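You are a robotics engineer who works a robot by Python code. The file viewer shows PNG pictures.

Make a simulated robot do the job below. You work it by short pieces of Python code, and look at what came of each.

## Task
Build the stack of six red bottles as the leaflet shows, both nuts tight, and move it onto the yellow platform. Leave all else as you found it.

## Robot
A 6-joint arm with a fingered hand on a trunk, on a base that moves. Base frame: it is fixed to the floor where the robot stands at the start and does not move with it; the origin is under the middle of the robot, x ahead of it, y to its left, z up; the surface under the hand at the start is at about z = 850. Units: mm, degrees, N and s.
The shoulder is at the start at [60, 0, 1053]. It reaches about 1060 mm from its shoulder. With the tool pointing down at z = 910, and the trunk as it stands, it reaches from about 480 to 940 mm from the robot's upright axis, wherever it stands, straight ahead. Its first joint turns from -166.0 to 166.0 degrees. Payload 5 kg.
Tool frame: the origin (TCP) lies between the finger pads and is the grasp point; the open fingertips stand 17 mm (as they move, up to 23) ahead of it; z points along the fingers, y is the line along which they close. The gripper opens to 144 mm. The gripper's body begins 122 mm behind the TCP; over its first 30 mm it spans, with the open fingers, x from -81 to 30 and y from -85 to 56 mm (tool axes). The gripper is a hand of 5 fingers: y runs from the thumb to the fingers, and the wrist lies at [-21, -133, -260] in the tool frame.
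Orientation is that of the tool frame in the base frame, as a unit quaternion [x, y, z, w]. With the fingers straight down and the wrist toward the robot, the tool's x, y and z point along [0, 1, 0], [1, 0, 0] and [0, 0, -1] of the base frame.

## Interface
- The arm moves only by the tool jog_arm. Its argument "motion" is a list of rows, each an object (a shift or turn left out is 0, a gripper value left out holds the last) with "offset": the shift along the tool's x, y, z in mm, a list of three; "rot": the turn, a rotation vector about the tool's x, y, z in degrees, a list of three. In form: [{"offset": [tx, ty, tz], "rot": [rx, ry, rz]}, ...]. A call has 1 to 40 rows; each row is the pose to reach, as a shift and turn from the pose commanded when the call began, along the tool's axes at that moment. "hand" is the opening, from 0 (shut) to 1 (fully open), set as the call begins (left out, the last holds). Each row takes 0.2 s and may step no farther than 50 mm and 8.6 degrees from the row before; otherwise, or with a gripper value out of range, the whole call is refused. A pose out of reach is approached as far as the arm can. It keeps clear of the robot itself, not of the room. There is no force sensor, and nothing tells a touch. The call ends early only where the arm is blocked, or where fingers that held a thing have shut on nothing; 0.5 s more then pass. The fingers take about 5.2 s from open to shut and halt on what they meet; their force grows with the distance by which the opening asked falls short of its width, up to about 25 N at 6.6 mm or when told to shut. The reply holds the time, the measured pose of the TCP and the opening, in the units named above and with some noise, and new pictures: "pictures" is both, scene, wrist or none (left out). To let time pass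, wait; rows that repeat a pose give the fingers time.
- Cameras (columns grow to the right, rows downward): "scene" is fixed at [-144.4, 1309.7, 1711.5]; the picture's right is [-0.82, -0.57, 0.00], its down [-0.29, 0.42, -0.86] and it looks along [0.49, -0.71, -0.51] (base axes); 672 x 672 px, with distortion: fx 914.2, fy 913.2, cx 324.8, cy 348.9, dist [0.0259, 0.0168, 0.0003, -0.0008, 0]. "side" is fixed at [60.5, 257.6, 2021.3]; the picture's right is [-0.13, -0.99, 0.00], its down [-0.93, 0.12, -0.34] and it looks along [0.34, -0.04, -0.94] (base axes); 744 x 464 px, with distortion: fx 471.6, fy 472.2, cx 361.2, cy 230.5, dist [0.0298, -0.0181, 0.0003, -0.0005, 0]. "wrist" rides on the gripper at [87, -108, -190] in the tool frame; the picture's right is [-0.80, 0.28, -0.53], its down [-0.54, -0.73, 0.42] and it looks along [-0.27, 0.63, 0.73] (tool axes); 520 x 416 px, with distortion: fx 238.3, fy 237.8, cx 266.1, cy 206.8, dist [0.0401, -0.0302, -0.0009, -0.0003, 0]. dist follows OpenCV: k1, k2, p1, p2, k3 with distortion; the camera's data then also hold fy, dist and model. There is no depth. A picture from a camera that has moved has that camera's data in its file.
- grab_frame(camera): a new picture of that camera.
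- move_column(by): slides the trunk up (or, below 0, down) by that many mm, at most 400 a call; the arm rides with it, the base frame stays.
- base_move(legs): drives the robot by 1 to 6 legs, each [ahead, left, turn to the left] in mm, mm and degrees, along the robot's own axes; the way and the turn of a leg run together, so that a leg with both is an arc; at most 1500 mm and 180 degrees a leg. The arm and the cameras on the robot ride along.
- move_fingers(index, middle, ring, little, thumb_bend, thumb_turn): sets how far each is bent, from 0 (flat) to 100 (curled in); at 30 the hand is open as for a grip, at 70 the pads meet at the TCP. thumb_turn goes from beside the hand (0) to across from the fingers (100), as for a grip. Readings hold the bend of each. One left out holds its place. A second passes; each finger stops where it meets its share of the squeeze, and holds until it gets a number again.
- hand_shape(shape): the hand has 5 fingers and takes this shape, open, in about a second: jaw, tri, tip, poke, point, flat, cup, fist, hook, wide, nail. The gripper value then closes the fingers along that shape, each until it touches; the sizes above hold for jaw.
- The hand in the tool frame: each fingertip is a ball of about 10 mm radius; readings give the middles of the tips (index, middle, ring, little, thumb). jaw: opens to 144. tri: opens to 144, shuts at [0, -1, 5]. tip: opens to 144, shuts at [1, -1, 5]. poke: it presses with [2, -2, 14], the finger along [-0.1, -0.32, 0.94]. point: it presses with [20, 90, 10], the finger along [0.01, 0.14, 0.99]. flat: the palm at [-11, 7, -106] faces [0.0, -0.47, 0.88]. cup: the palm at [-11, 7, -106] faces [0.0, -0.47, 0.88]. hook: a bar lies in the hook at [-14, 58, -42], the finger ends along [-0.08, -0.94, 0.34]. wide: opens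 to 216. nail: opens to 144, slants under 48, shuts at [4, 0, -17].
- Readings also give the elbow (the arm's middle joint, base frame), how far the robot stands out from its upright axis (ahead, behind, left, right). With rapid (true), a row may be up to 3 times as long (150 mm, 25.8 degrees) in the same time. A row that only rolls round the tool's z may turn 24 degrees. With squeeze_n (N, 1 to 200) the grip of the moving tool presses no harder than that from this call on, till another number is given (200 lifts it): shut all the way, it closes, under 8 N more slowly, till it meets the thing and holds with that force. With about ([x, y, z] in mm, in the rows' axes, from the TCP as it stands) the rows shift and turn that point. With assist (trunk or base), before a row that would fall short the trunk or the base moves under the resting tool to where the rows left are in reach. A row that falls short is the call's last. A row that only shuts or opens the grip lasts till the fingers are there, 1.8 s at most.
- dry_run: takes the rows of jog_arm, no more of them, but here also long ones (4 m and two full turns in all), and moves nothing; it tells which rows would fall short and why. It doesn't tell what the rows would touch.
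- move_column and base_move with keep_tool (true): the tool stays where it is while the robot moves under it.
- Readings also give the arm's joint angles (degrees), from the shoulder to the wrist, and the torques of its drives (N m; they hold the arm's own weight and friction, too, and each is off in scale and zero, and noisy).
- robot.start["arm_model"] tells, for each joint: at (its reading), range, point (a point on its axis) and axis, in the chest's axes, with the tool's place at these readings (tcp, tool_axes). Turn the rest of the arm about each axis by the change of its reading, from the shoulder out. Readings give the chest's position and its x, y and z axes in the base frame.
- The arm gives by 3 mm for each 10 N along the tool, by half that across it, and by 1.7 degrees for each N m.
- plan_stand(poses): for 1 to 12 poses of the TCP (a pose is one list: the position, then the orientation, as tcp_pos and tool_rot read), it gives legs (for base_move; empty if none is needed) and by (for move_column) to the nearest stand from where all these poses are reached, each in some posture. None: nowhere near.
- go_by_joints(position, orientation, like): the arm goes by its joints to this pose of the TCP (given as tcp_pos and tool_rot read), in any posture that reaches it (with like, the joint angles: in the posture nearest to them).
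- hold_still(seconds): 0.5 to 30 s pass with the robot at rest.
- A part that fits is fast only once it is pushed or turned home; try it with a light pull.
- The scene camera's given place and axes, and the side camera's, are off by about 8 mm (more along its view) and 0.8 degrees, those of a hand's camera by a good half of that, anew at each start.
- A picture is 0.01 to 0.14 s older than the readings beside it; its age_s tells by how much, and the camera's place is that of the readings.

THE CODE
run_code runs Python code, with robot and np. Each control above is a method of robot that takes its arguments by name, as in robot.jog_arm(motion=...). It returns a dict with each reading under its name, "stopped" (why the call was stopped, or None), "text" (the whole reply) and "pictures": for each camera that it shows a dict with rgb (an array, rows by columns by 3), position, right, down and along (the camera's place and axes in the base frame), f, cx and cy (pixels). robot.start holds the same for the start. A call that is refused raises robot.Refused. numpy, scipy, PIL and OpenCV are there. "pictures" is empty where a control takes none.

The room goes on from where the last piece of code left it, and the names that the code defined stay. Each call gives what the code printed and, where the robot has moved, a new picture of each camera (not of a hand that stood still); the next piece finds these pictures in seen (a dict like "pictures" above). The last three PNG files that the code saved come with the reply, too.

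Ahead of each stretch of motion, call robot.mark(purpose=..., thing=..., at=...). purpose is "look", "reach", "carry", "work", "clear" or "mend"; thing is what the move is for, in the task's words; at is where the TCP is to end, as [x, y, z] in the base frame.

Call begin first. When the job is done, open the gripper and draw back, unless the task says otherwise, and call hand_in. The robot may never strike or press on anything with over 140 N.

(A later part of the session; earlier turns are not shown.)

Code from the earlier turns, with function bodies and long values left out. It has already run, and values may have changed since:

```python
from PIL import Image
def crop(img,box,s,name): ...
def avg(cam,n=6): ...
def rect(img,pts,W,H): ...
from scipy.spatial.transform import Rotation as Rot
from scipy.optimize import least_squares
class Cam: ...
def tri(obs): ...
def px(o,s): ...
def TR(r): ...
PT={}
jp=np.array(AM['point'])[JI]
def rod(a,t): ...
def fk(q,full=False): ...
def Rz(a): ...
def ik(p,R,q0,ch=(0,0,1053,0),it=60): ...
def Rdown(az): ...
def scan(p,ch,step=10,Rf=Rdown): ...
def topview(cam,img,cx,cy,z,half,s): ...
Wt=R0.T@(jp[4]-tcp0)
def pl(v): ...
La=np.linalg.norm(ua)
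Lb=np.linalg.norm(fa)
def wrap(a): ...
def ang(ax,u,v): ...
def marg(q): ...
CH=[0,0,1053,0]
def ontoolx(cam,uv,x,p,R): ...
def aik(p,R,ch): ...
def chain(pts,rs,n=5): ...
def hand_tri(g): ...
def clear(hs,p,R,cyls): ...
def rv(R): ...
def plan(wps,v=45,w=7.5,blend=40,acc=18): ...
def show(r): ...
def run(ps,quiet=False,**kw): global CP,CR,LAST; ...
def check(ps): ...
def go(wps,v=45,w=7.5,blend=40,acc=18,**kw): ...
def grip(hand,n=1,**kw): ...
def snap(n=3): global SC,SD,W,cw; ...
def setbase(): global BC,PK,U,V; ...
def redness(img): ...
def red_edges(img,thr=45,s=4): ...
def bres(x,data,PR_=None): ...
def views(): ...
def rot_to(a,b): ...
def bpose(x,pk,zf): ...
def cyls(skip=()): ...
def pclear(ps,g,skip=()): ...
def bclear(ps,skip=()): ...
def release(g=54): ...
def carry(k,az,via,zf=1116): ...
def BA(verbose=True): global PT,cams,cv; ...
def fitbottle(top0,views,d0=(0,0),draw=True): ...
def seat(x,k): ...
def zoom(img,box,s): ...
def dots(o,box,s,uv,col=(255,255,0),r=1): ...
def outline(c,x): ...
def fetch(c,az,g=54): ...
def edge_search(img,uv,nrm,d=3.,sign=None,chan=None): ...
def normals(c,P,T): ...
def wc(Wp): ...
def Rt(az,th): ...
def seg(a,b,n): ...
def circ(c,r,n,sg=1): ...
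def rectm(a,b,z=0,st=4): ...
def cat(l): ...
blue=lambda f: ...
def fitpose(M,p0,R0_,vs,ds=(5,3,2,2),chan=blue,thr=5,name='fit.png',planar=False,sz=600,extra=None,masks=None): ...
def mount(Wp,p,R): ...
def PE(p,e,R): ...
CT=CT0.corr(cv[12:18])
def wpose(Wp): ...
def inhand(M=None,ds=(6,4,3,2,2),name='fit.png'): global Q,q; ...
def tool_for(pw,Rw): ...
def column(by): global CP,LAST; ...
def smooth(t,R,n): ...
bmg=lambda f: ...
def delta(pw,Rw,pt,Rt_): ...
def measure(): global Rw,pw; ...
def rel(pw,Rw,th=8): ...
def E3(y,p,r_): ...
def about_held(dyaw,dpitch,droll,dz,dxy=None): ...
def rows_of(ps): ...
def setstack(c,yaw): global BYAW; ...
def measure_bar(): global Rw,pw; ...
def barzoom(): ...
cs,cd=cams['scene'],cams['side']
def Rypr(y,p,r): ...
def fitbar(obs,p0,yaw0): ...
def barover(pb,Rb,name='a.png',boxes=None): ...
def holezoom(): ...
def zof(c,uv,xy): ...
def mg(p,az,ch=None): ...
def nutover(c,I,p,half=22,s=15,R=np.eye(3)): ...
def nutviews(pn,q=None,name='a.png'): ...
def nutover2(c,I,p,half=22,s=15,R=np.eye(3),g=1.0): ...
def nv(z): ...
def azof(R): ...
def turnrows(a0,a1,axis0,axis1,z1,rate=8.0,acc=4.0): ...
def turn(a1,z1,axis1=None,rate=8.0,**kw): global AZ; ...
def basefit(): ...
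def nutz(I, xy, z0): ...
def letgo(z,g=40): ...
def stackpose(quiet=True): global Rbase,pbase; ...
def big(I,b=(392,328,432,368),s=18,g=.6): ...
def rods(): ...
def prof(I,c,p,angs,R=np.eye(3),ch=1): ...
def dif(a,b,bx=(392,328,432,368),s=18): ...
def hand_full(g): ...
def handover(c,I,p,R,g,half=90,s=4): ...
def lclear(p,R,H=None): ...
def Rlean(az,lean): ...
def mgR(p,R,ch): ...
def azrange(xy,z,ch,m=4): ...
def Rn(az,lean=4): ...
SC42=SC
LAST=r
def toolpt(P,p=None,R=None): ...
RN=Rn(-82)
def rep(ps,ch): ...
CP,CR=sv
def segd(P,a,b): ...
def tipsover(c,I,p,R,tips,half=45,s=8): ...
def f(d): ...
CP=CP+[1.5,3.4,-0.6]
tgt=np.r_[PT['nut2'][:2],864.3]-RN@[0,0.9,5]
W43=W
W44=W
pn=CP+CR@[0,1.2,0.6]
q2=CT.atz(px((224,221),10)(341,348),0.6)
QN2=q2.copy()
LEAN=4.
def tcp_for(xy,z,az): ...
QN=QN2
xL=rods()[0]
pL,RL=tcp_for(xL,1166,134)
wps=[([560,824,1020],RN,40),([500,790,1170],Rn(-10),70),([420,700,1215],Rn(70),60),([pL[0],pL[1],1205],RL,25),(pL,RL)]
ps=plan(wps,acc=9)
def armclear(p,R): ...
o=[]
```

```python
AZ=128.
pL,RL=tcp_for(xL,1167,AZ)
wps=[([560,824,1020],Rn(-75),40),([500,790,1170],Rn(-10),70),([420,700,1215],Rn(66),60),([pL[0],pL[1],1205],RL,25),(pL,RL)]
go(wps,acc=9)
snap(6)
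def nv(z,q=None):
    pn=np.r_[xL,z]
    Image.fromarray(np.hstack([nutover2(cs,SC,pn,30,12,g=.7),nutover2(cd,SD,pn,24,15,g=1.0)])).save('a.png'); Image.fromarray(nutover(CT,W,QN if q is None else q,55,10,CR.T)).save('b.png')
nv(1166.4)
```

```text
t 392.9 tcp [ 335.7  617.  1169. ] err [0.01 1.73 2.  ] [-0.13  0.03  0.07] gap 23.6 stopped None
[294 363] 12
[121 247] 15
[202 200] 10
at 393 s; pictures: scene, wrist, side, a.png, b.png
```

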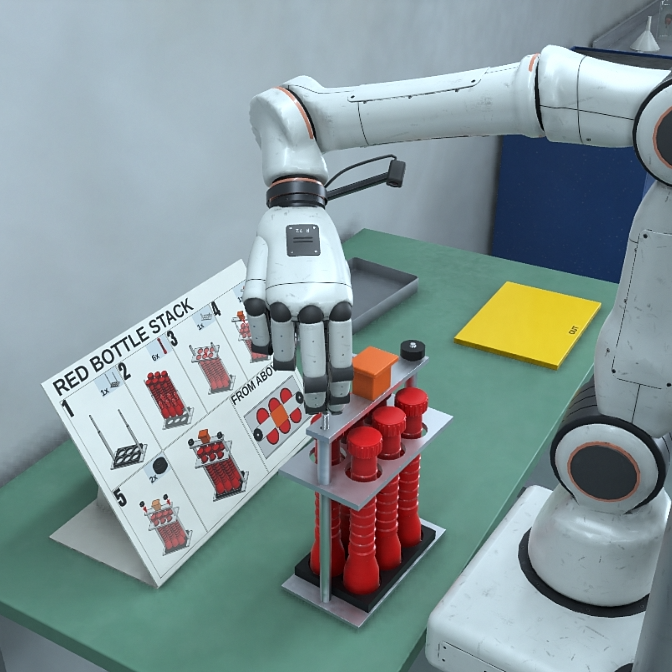

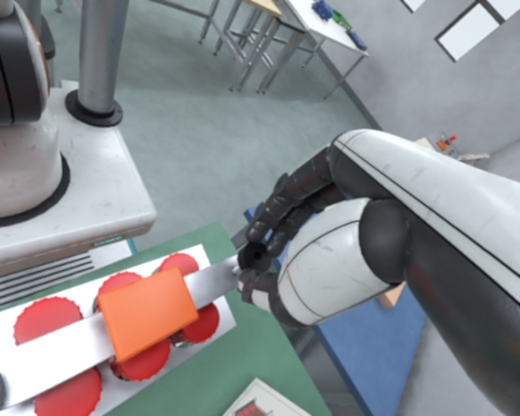

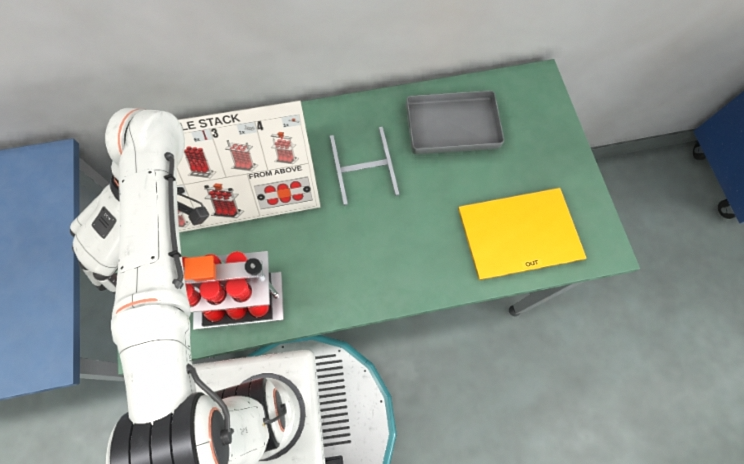

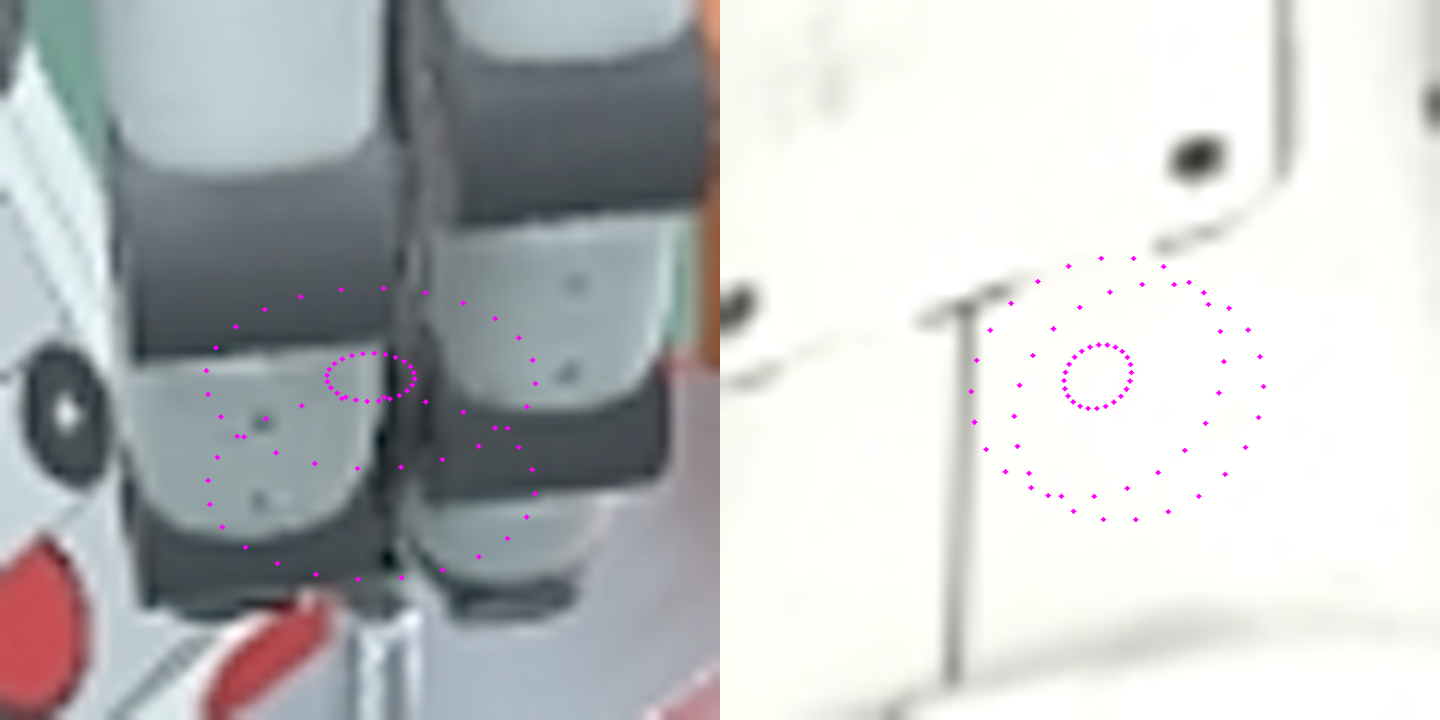

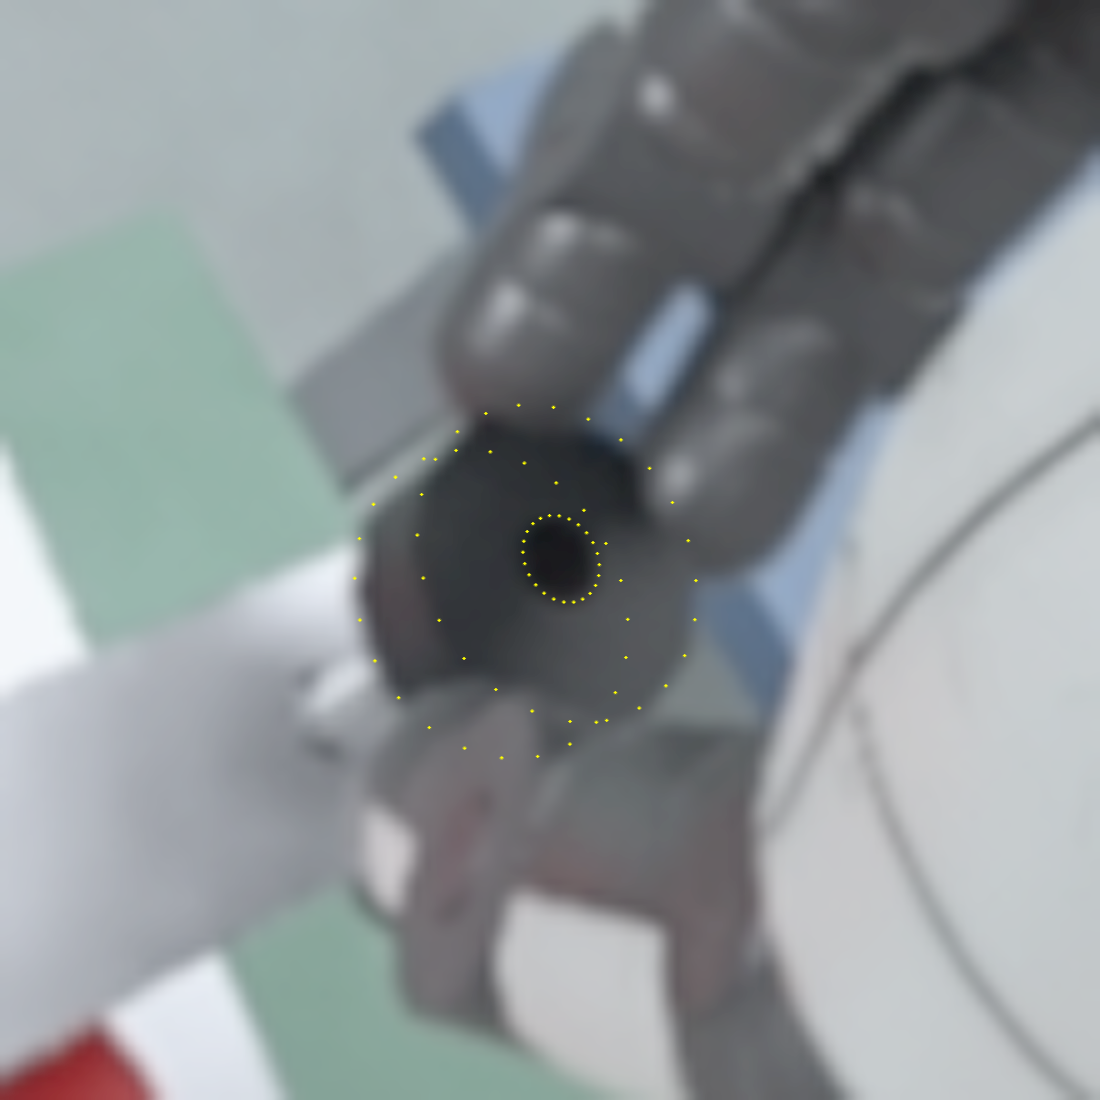

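```python
Image.fromarray(zoom(W['rgb'],(90,255,210,375),10)).save('a.png')
Image.fromarray(np.hstack([zoom(SC42['rgb'],(340,338,400,398),12),zoom(SD['rgb'],(180,248,220,288),18)])).save('b.png')
T_=LAST['fingertips']; print(T_)
Image.fromarray(tipsover(cs,SC,CP,CR,T_,35,12)).save('c.png')
```

```text
[[12.2, 20.2, 4.8], [-12.0, 18.7, 6.5], [-36.6, -5.5, -93.6], [-52.0, -8.2, -99.0], [1.3, -22.8, 4.1]]
at 393 s; pictures: a.png, b.png, c.png
```

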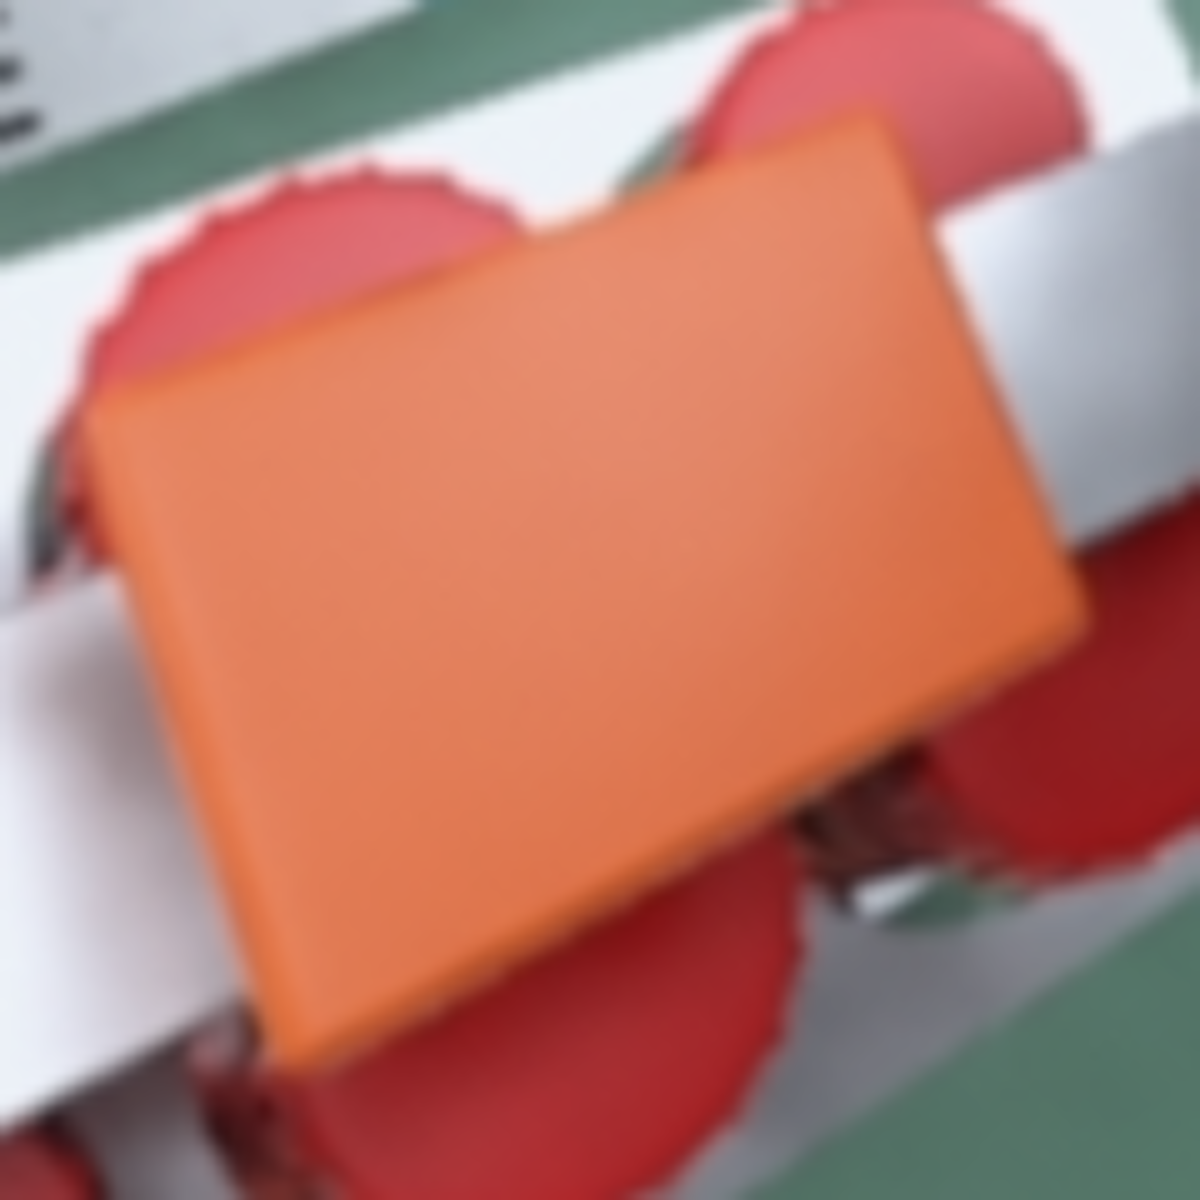

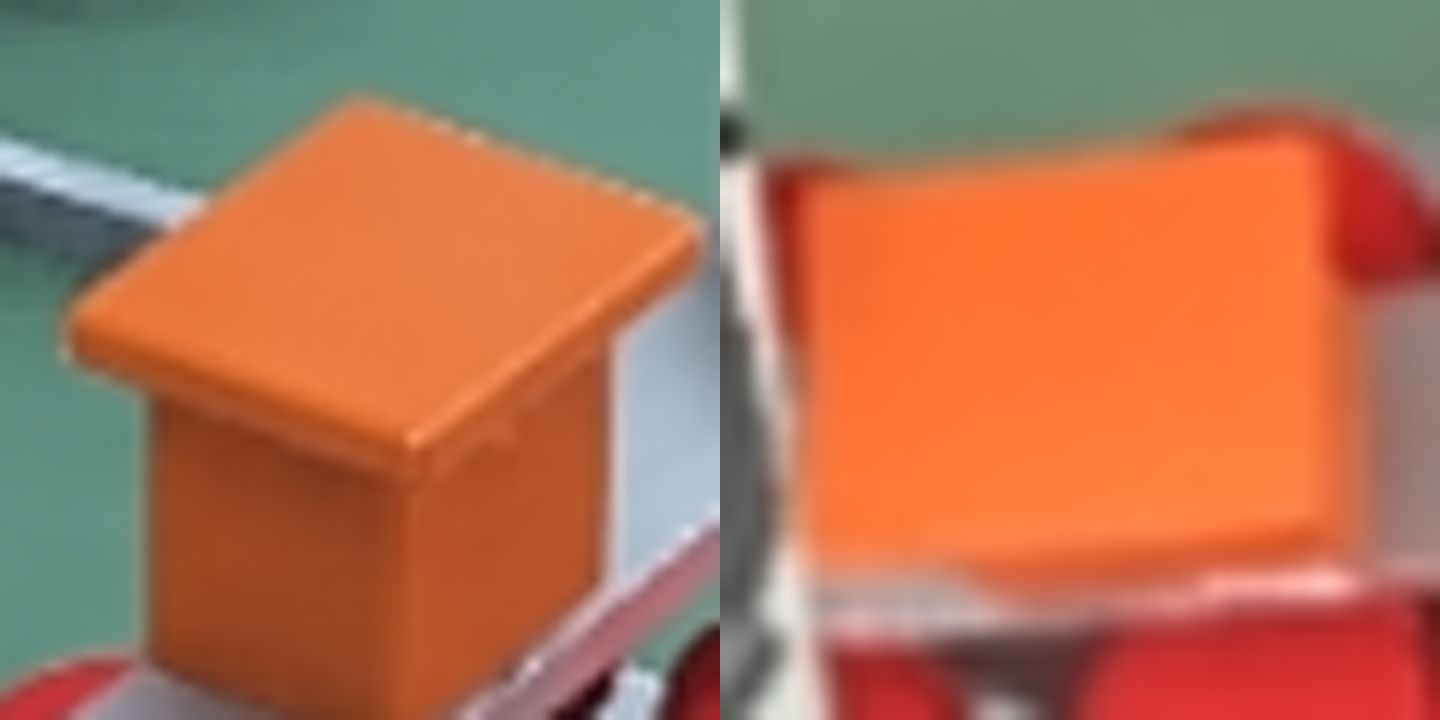

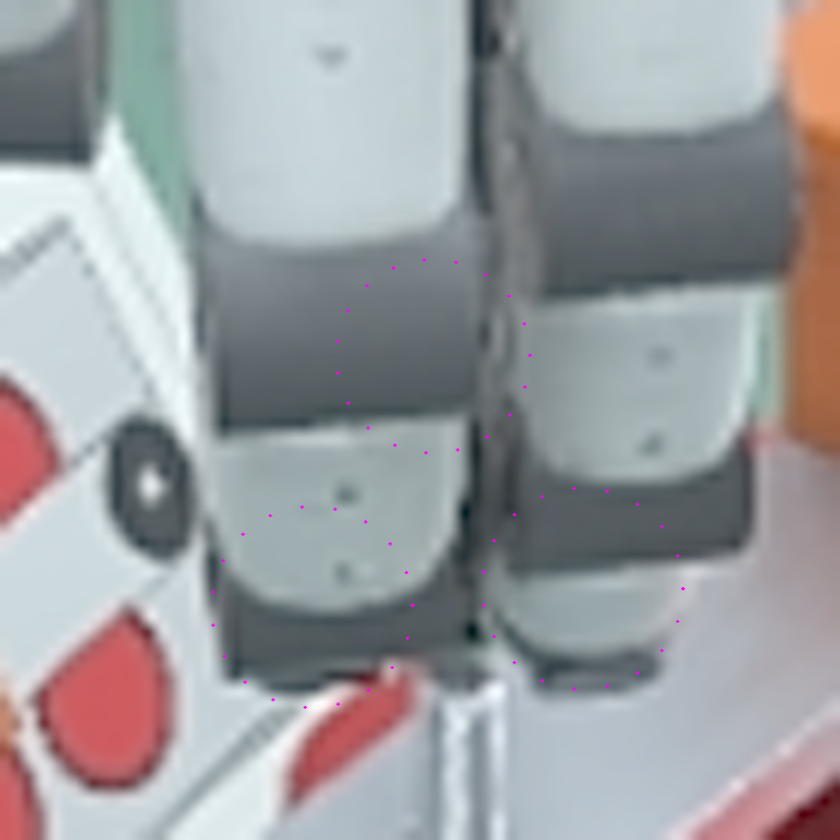

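```python
fs_=px((340,338),12); fd_=px((180,248),18); fw_=px((90,255),10)
FC={k:tri([(cs,fs_(*a)),(cd,fd_(*b))])[0] for k,a,b in(('FL',(62,320),(85,185)),('NL',(415,442),(82,555)),('NR',(707,226),(598,520)),('FR',(355,90),(607,135)))}
print(FC, np.mean(list(FC.values()),0))
hc=np.mean(list(FC.values()),0); Rb_=Rz(88.5)
wo=[(hc+Rb_@[26,20,0],fw_(885,105)),(hc+Rb_@[26,-20,0],fw_(1096,616)),(hc+Rb_@[-26,20,-6],fw_(80,398)),(hc+Rb_@[-26,-20,-6],fw_(278,1087))]
hole=(np.r_[xL+[0.3,0.1],1122],px((202,200),10)(341,716))
def f(x):
    R=Rot.from_rotvec(np.radians(x[3:])).as_matrix()@CR
    return np.r_[np.concatenate([(CT.proj(toolpt(P,CP+x[:3],R))-uv)*.7 for P,uv in wo]),(CT.proj(toolpt(hole[0],CP+x[:3],R))-hole[1])*2,(cs.proj(CP+x[:3])-cs.proj(CP)-[0.8,-0.6])*1.2,x[3:]/.3,(x[2]-1)/1.0]
s=least_squares(f,np.zeros(6))
with np.printoptions(precision=2): print(s.x,s.fun)
qn=CT.atz(px((202,200),10)(559,560),0.6); print(qn,'nut - rod',(CP+s.x[:3]+CR@qn)[:2]-xL)
```

```text
{'FL': array([ 352. ,  546.8, 1163.7]), 'NL': array([ 312.2,  546.9, 1163.9]), 'NR': array([ 310.2,  495.7, 1163. ]), 'FR': array([ 351.5,  494.1, 1163.9])} [ 331.5  520.9 1163.6]
[-1.19  0.03  1.16  0.07  0.06  0.29] [ 0.86 -0.12  0.44 -0.32 -0.62  2.35 -0.21 -0.9  -0.15 -0.67  0.09  0.06  0.22  0.19  0.95  0.16]
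[2.  0.9 0.6] nut - rod [-1.1 -0.3]
at 393 s; pictures: none, as the robot has not moved
```

```python
QN=np.array([2.0,0.9,0.6]); CP=CP+[-1.2,0,1.0]
p_,R_=tcp_for(xL-[0.2,0],1159,AZ)
r=run(smooth(p_,R_,5)); print(r['joint torques'])
snap(6)
Image.fromarray(tipsover(cs,SC,CP,CR,T_,35,12)).save('c.png')
b=np.array((202,225,282,305)); im=(255*(zoom(W['rgb'],b,13)/255.)**.7).astype(np.uint8)
tt=np.linspace(0,6.28,24)
dots(im,b,13,CT.proj(toolpt(np.array([[xL[0]+.3+5*np.cos(a),xL[1]+5*np.sin(a),1122] for a in tt]))),(255,0,255),2)
for sgn in(-1,1): dots(im,b,13,CT.proj(toolpt(np.array([np.r_[xL+[.4,0],1122]+Rz(88.5)@[u,16*sgn,0] for u in range(-40,15,3)]))),(255,0,255),2)
dots(im,b,13,CT.proj(np.array([QN+CR.T@[4*np.cos(a),4*np.sin(a),0] for a in tt])),(255,255,0),2)
Image.fromarray(im).save('a.png')
b=np.array((90,250,215,380)); im=zoom(W['rgb'],b,8).copy(); dots(im,b,8,CT.proj(toolpt(np.array([P for P,_ in wo]))),(0,0,255),3); Image.fromarray(im).save('b.png')
```

```text
t 394.1 tcp [ 336.1  615.9 1159.7] err [0.7  0.38 0.7 ] [-0.13  0.03  0.07] gap 23.6 stopped None
[0.94, -11.4, 0.88, -12.83, 2.02, 2.28, 0.0]
at 394 s; pictures: scene, wrist, side, c.png, a.png, b.png
```

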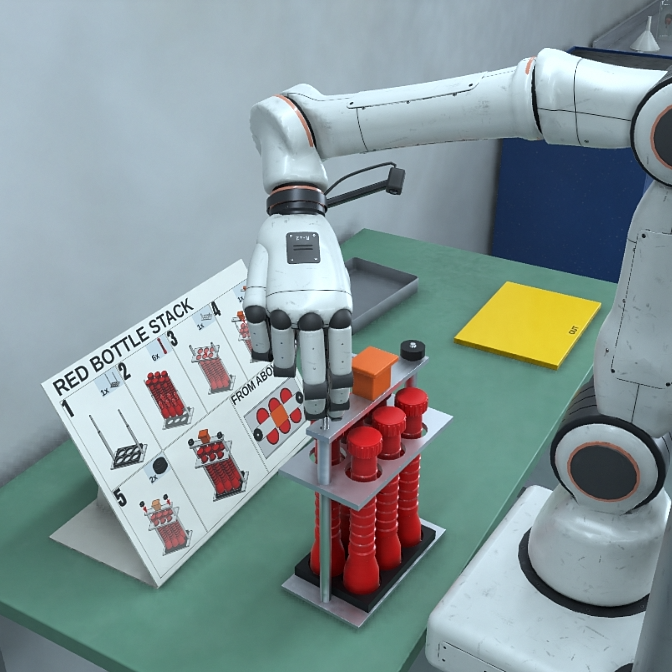

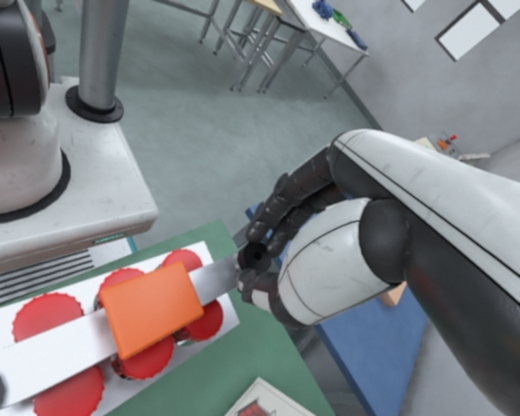

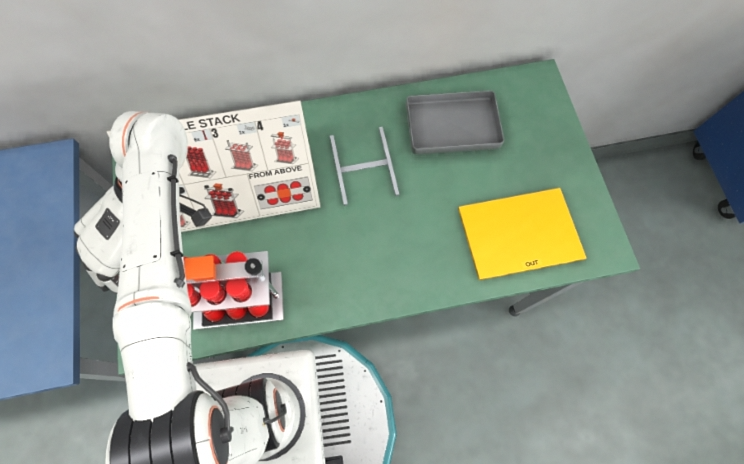

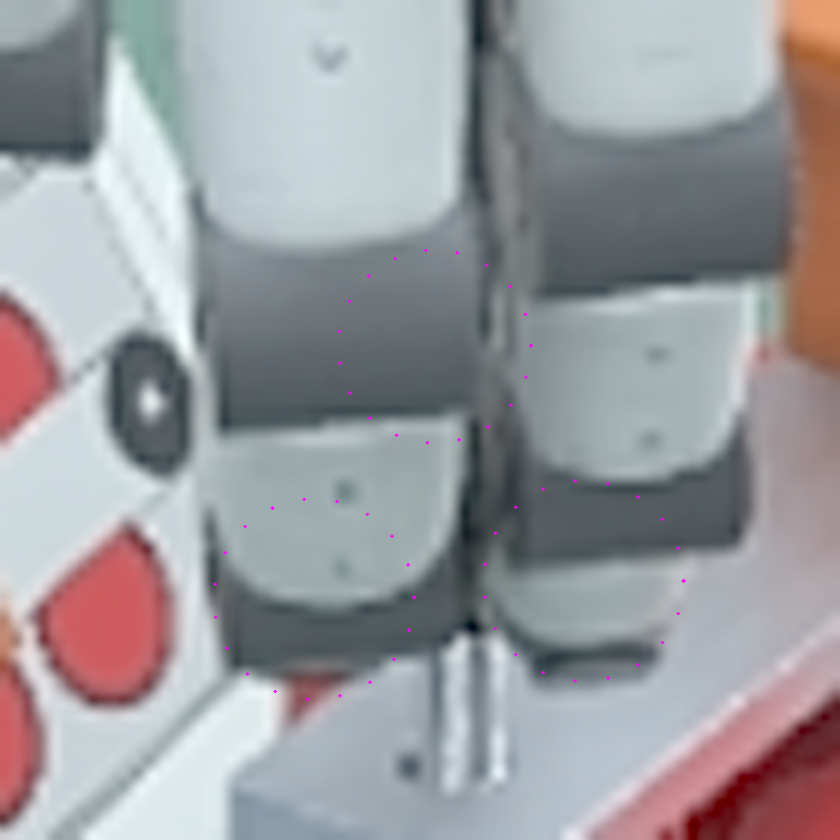

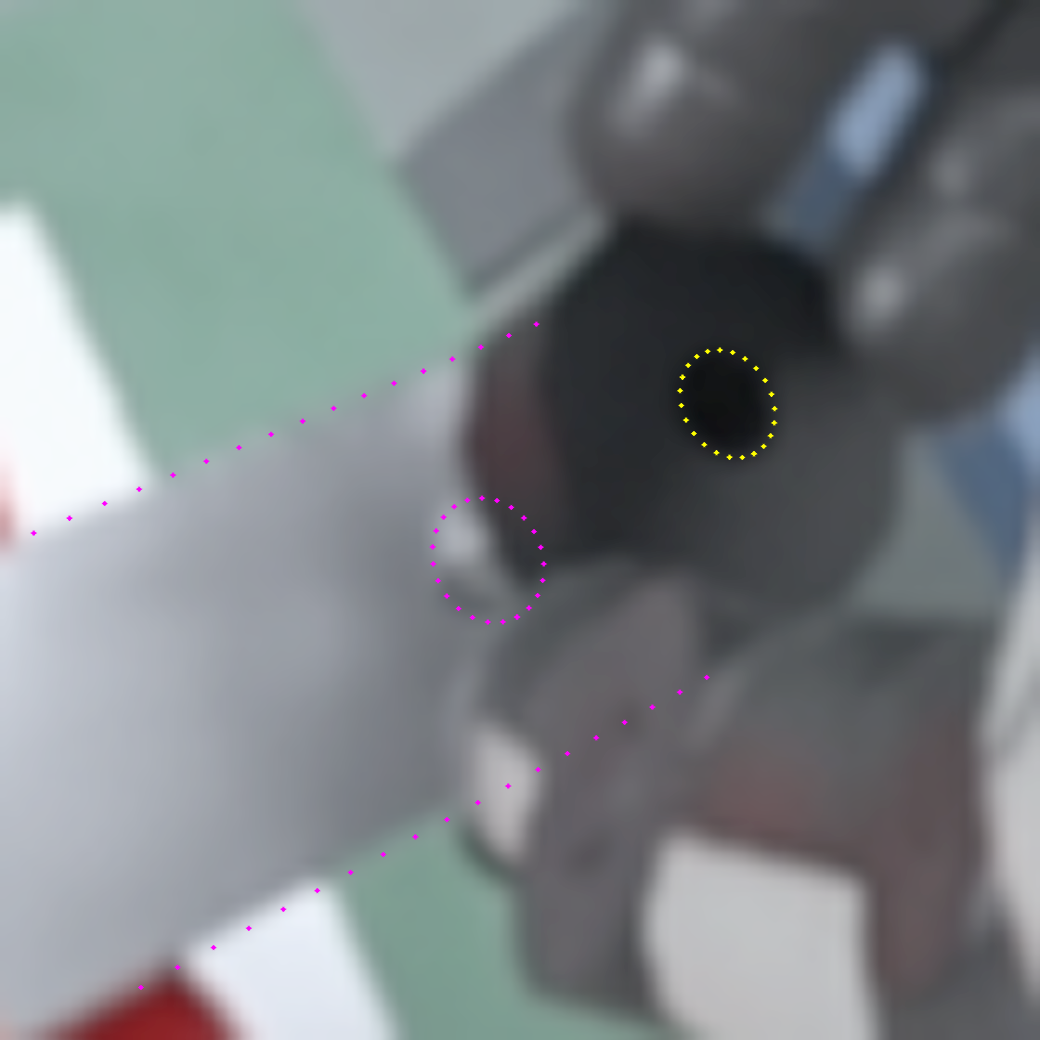

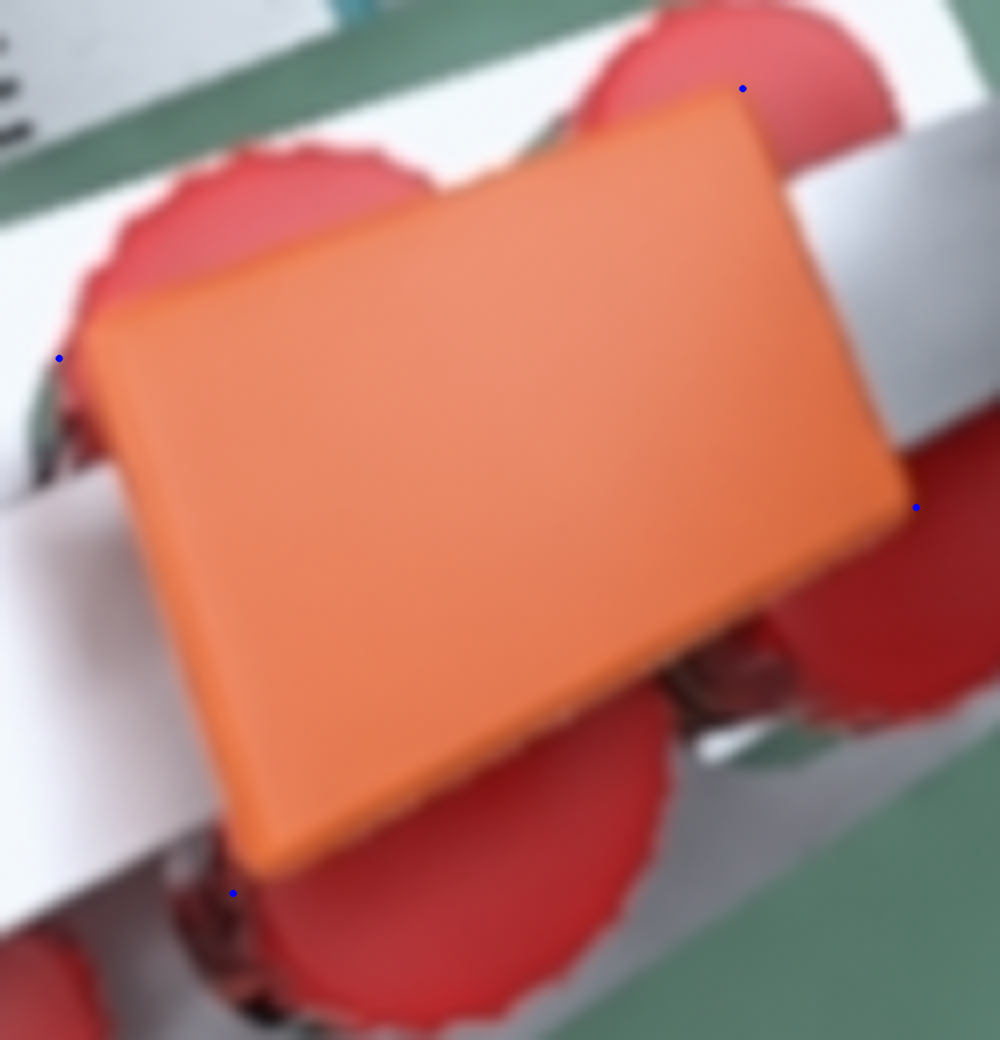

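```python
r=run(smooth(np.r_[CP[:2]-[0.15,0],1153],CR,3)); print(r['joint torques'])
if r['tcp_pos'][2]-CP[2]<2.4 and r['joint torques'][3]<-11.3:
    r=run(smooth(np.r_[CP[:2],1142.6],CR,4)); print(r['joint torques'])
snap(6); nv(1143.7)
```

```text
t 395.0 tcp [ 335.8  616.8 1152.5] err [ 0.55  1.28 -0.5 ] [-0.17  0.13  0.18] gap 23.6 stopped None
[0.66, -12.57, 0.77, -13.2, 2.1, 2.2, 0.04]
t 396.3 tcp [ 336.   615.9 1144.3] err [0.75 0.38 1.7 ] [-0.13  0.03  0.07] gap 23.0 stopped None
[1.06, -11.54, 0.7, -12.09, 1.47, 1.37, 0.07]
[294 381] 12
[126 250] 15
[202 200] 10
at 401 s; pictures: scene, wrist, side, a.png, b.png
```

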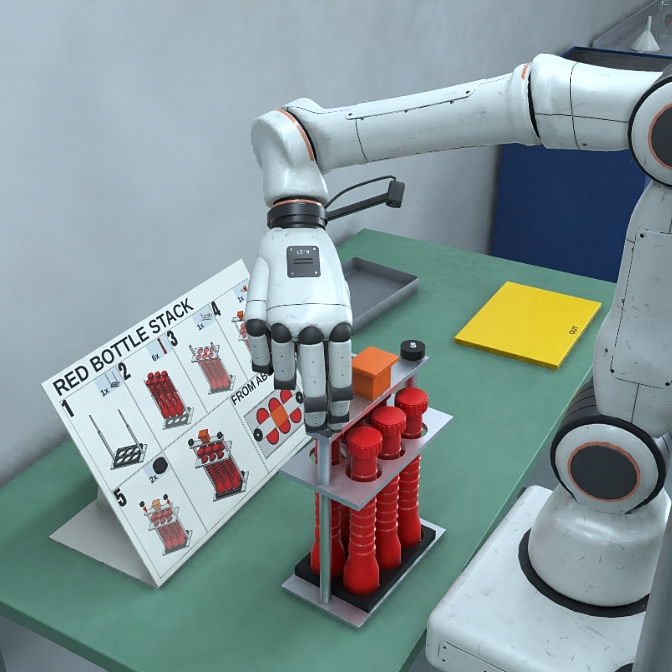

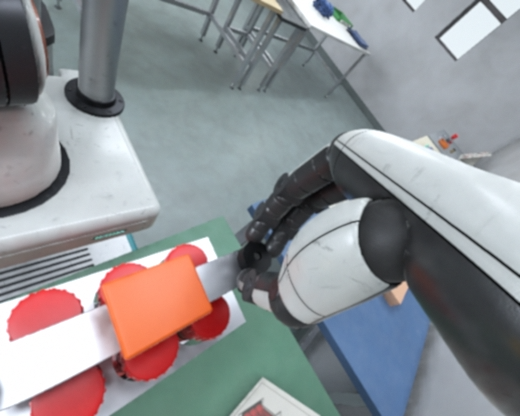

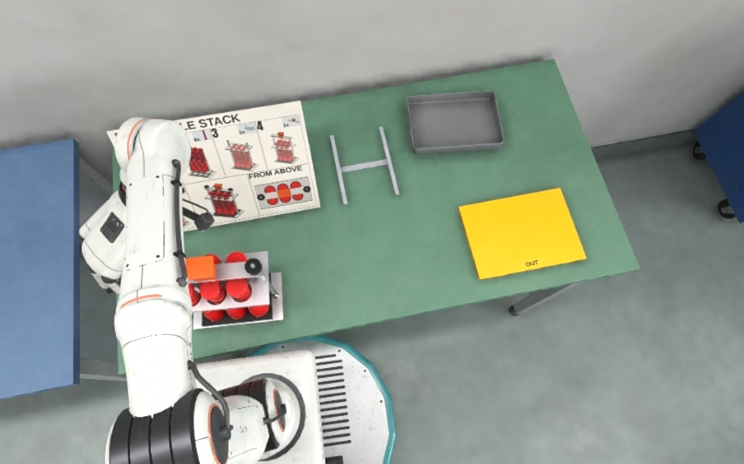

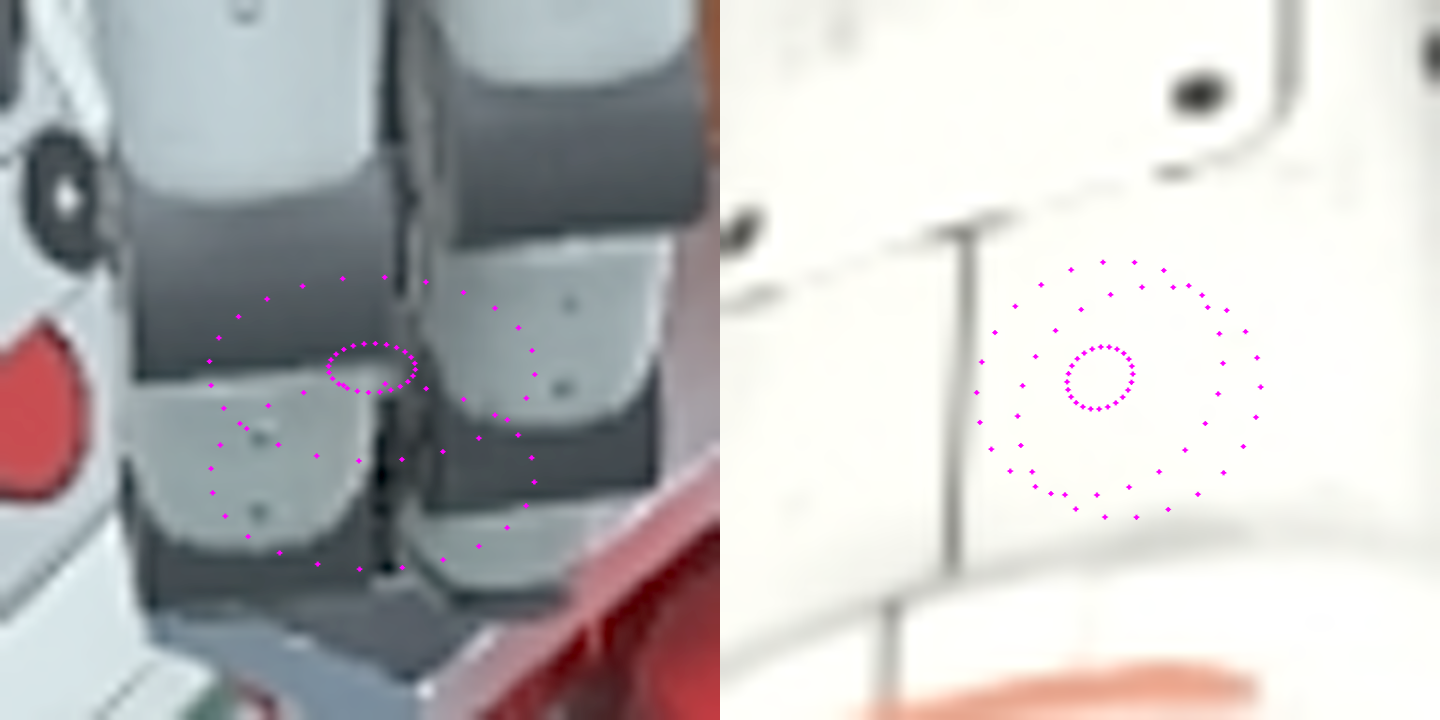

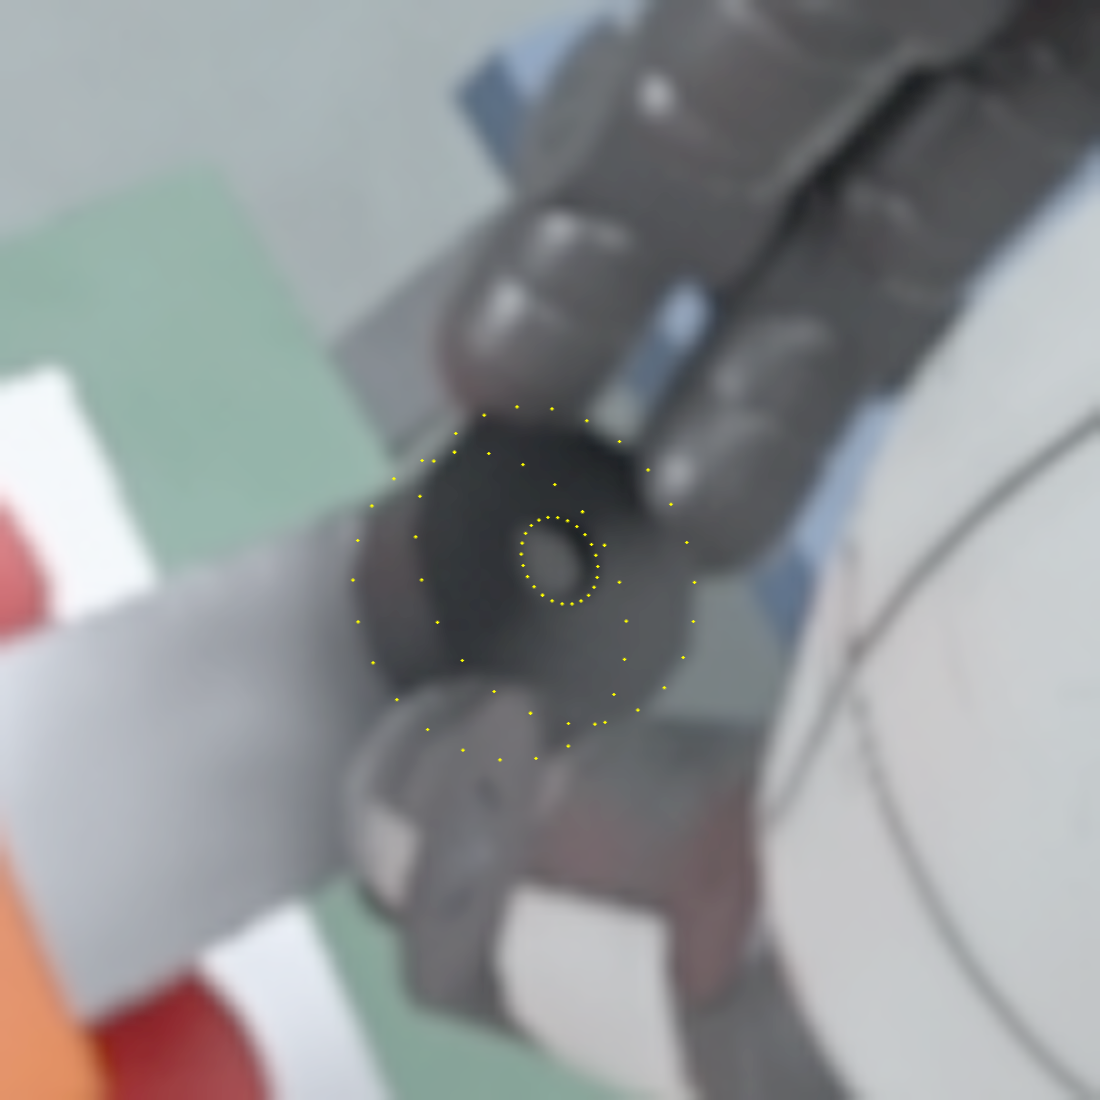

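```python
robot.mark(purpose='work',thing='second nut',at=[333.4,615,1139])
REF=SC
ax0=(CP+CR@QN)[:2]; print(ax0)
ps=turnrows(128,-190,ax0,[333.1,615.0],1140.6)
tx=robot.dry_run(motion=rows_of(ps[:40]))['text']; print(len(ps),check(ps),tx[:300])
assert tx.startswith('every row')
turn(-190,1140.6,axis1=[333.1,615.0],rate=8.45)
dy,d=stackpose(); snap(6); nv(1142.6)
```

```text
[333.1 615. ]
42 3.6951313437131716 would fall short: row 10, 11, 12, 13, 14, 15, 16, 17, 18, 19, 20, 21, 22, 23, 24, 25, 26, 27, 28, 29, 30, 31, 32, 33, 34, 35, 36, 37, 38, 39, 40 (row 10: the arm would meet the robot's body; short by 1.0 mm and 8.0 degrees; another posture of the arm reaches the last pose; with assist the robot look
Traceback (most recent call last):
  File "code132", line 7, in <module>
    assert tx.startswith('every row')
           ~~~~~~~~~~~~~^^^^^^^^^^^^^
AssertionError
at 401 s; pictures: scene, wrist, side
```

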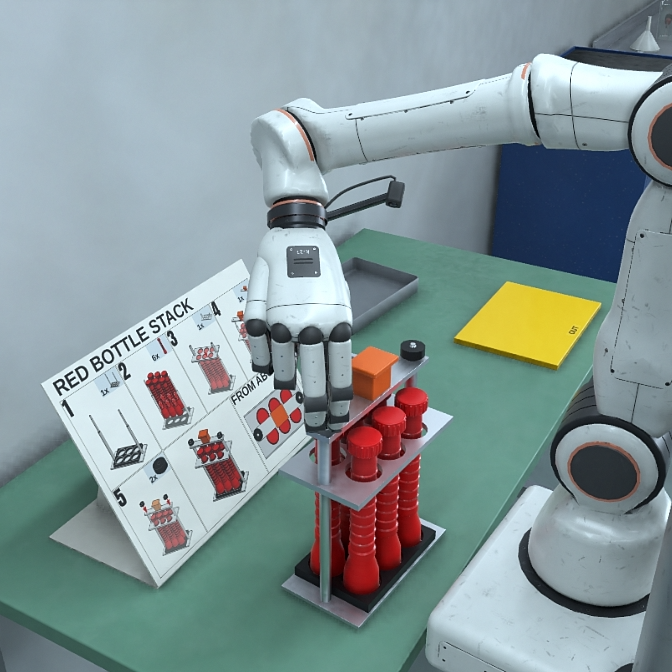

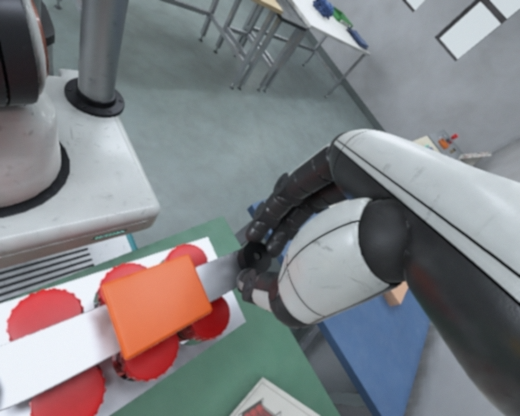

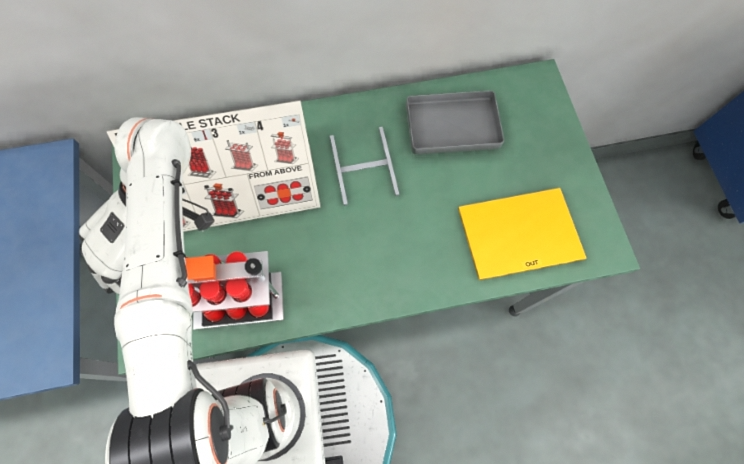

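```python
turn(70,1141.4,rate=8.4)
snap(6); SC45=SC
print('nut',nutz(SC,xL,1143))
letgo(1146,56)
dy,d=stackpose()
Image.fromarray(np.hstack([big(SC45,(300,390,350,440),14),big(SC,(300,390,350,440),14)])).save('a.png')
r=robot.base_move(legs=[[0,-102,0]],keep_tool=True); LAST=r; print(r['text']); show(r)
print(robot.dry_run(motion=[{'offset':[0,0,0]}])['text'])
snap(6); Image.fromarray(nutover(CT,W,toolpt(np.r_[xL,1143.5]),55,10,CR.T)).save('b.png')
```

```text
t 403.3 tcp [ 334.6  614.  1143.6] err [-0.06  0.54  2.2 ] [-0.    0.23  0.18] gap 23.9 stopped None
[0.33, -2.35, 0.59, -14.32, 1.61, -0.17, 0.04] [[12.2, 20.2, 4.8], [-13.2, 19.1, 4.9]] [-0.7, -22.9, 3.7]
nut 1143.79
t 404.9 tcp [ 333.6  614.1 1146.4] err [-1.06  0.64  0.4 ] [-0.02  0.12  0.06] gap 55.9 stopped None
   base pose [331.72 521.51 858.3 ] yaw,pitch,roll [88.8 -0.  -0. ] inl [148, 120] mad [0.11, 0.17] bias [-0.09 -0.11]
   picture change 2.0
time_s: 407.4
tcp_pos: [334.0, 613.3, 1146.2]
tool_rot: [0.171, 0.985, 0.032, 0.005]
finger_gap: 56.4
shape: tri
bend: [55.0, 54.0, 95.0, 96.0, 54.0, 100.0]
fingertips: [[11.9, 37.4, 5.8], [-13.0, 36.7, 4.4], [-35.6, -9.9, -78.9], [-51.8, -11.1, -87.9], [0.4, -38.5, 4.2]]
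joint angles: [-24.3, -29.7, 0.0, 131.6, 19.2, 62.0, -78.0]
joint torques: [1.2, -6.48, 0.95, -16.56, 1.76, -0.39, -0.04]
elbow: [-66.9, 293.4, 1444.6]
trunk travel left (down, up): [-527.0, 63.0]
robot x, y, heading: [-1.2, 351.1, 0.2]
stands out: [428.0, 319.0, 340.0, 319.0]
chest position: [-0.2, 352.8, 1117.4]
chest axes: [[1.0, 0.0065, 0.0], [-0.0065, 1.0, -0.0003], [0.0, 0.0003, 1.0]]
t 407.4 tcp [ 334.   613.3 1146.2] err [-0.66 -0.16  0.2 ] [-0.25  0.16  0.3 ] gap 56.4 stopped None
every row is in reach
fingertips at the last pose, as now bent (base frame): [[336.0, 653.0, 1143.0], [359.0, 645.0, 1144.0], [362.0, 588.0, 1225.0], [378.0, 580.0, 1234.0], [321.0, 577.0, 1140.0]]
[201 201] 10
at 407 s; pictures: scene, wrist, side, a.png, b.png
```

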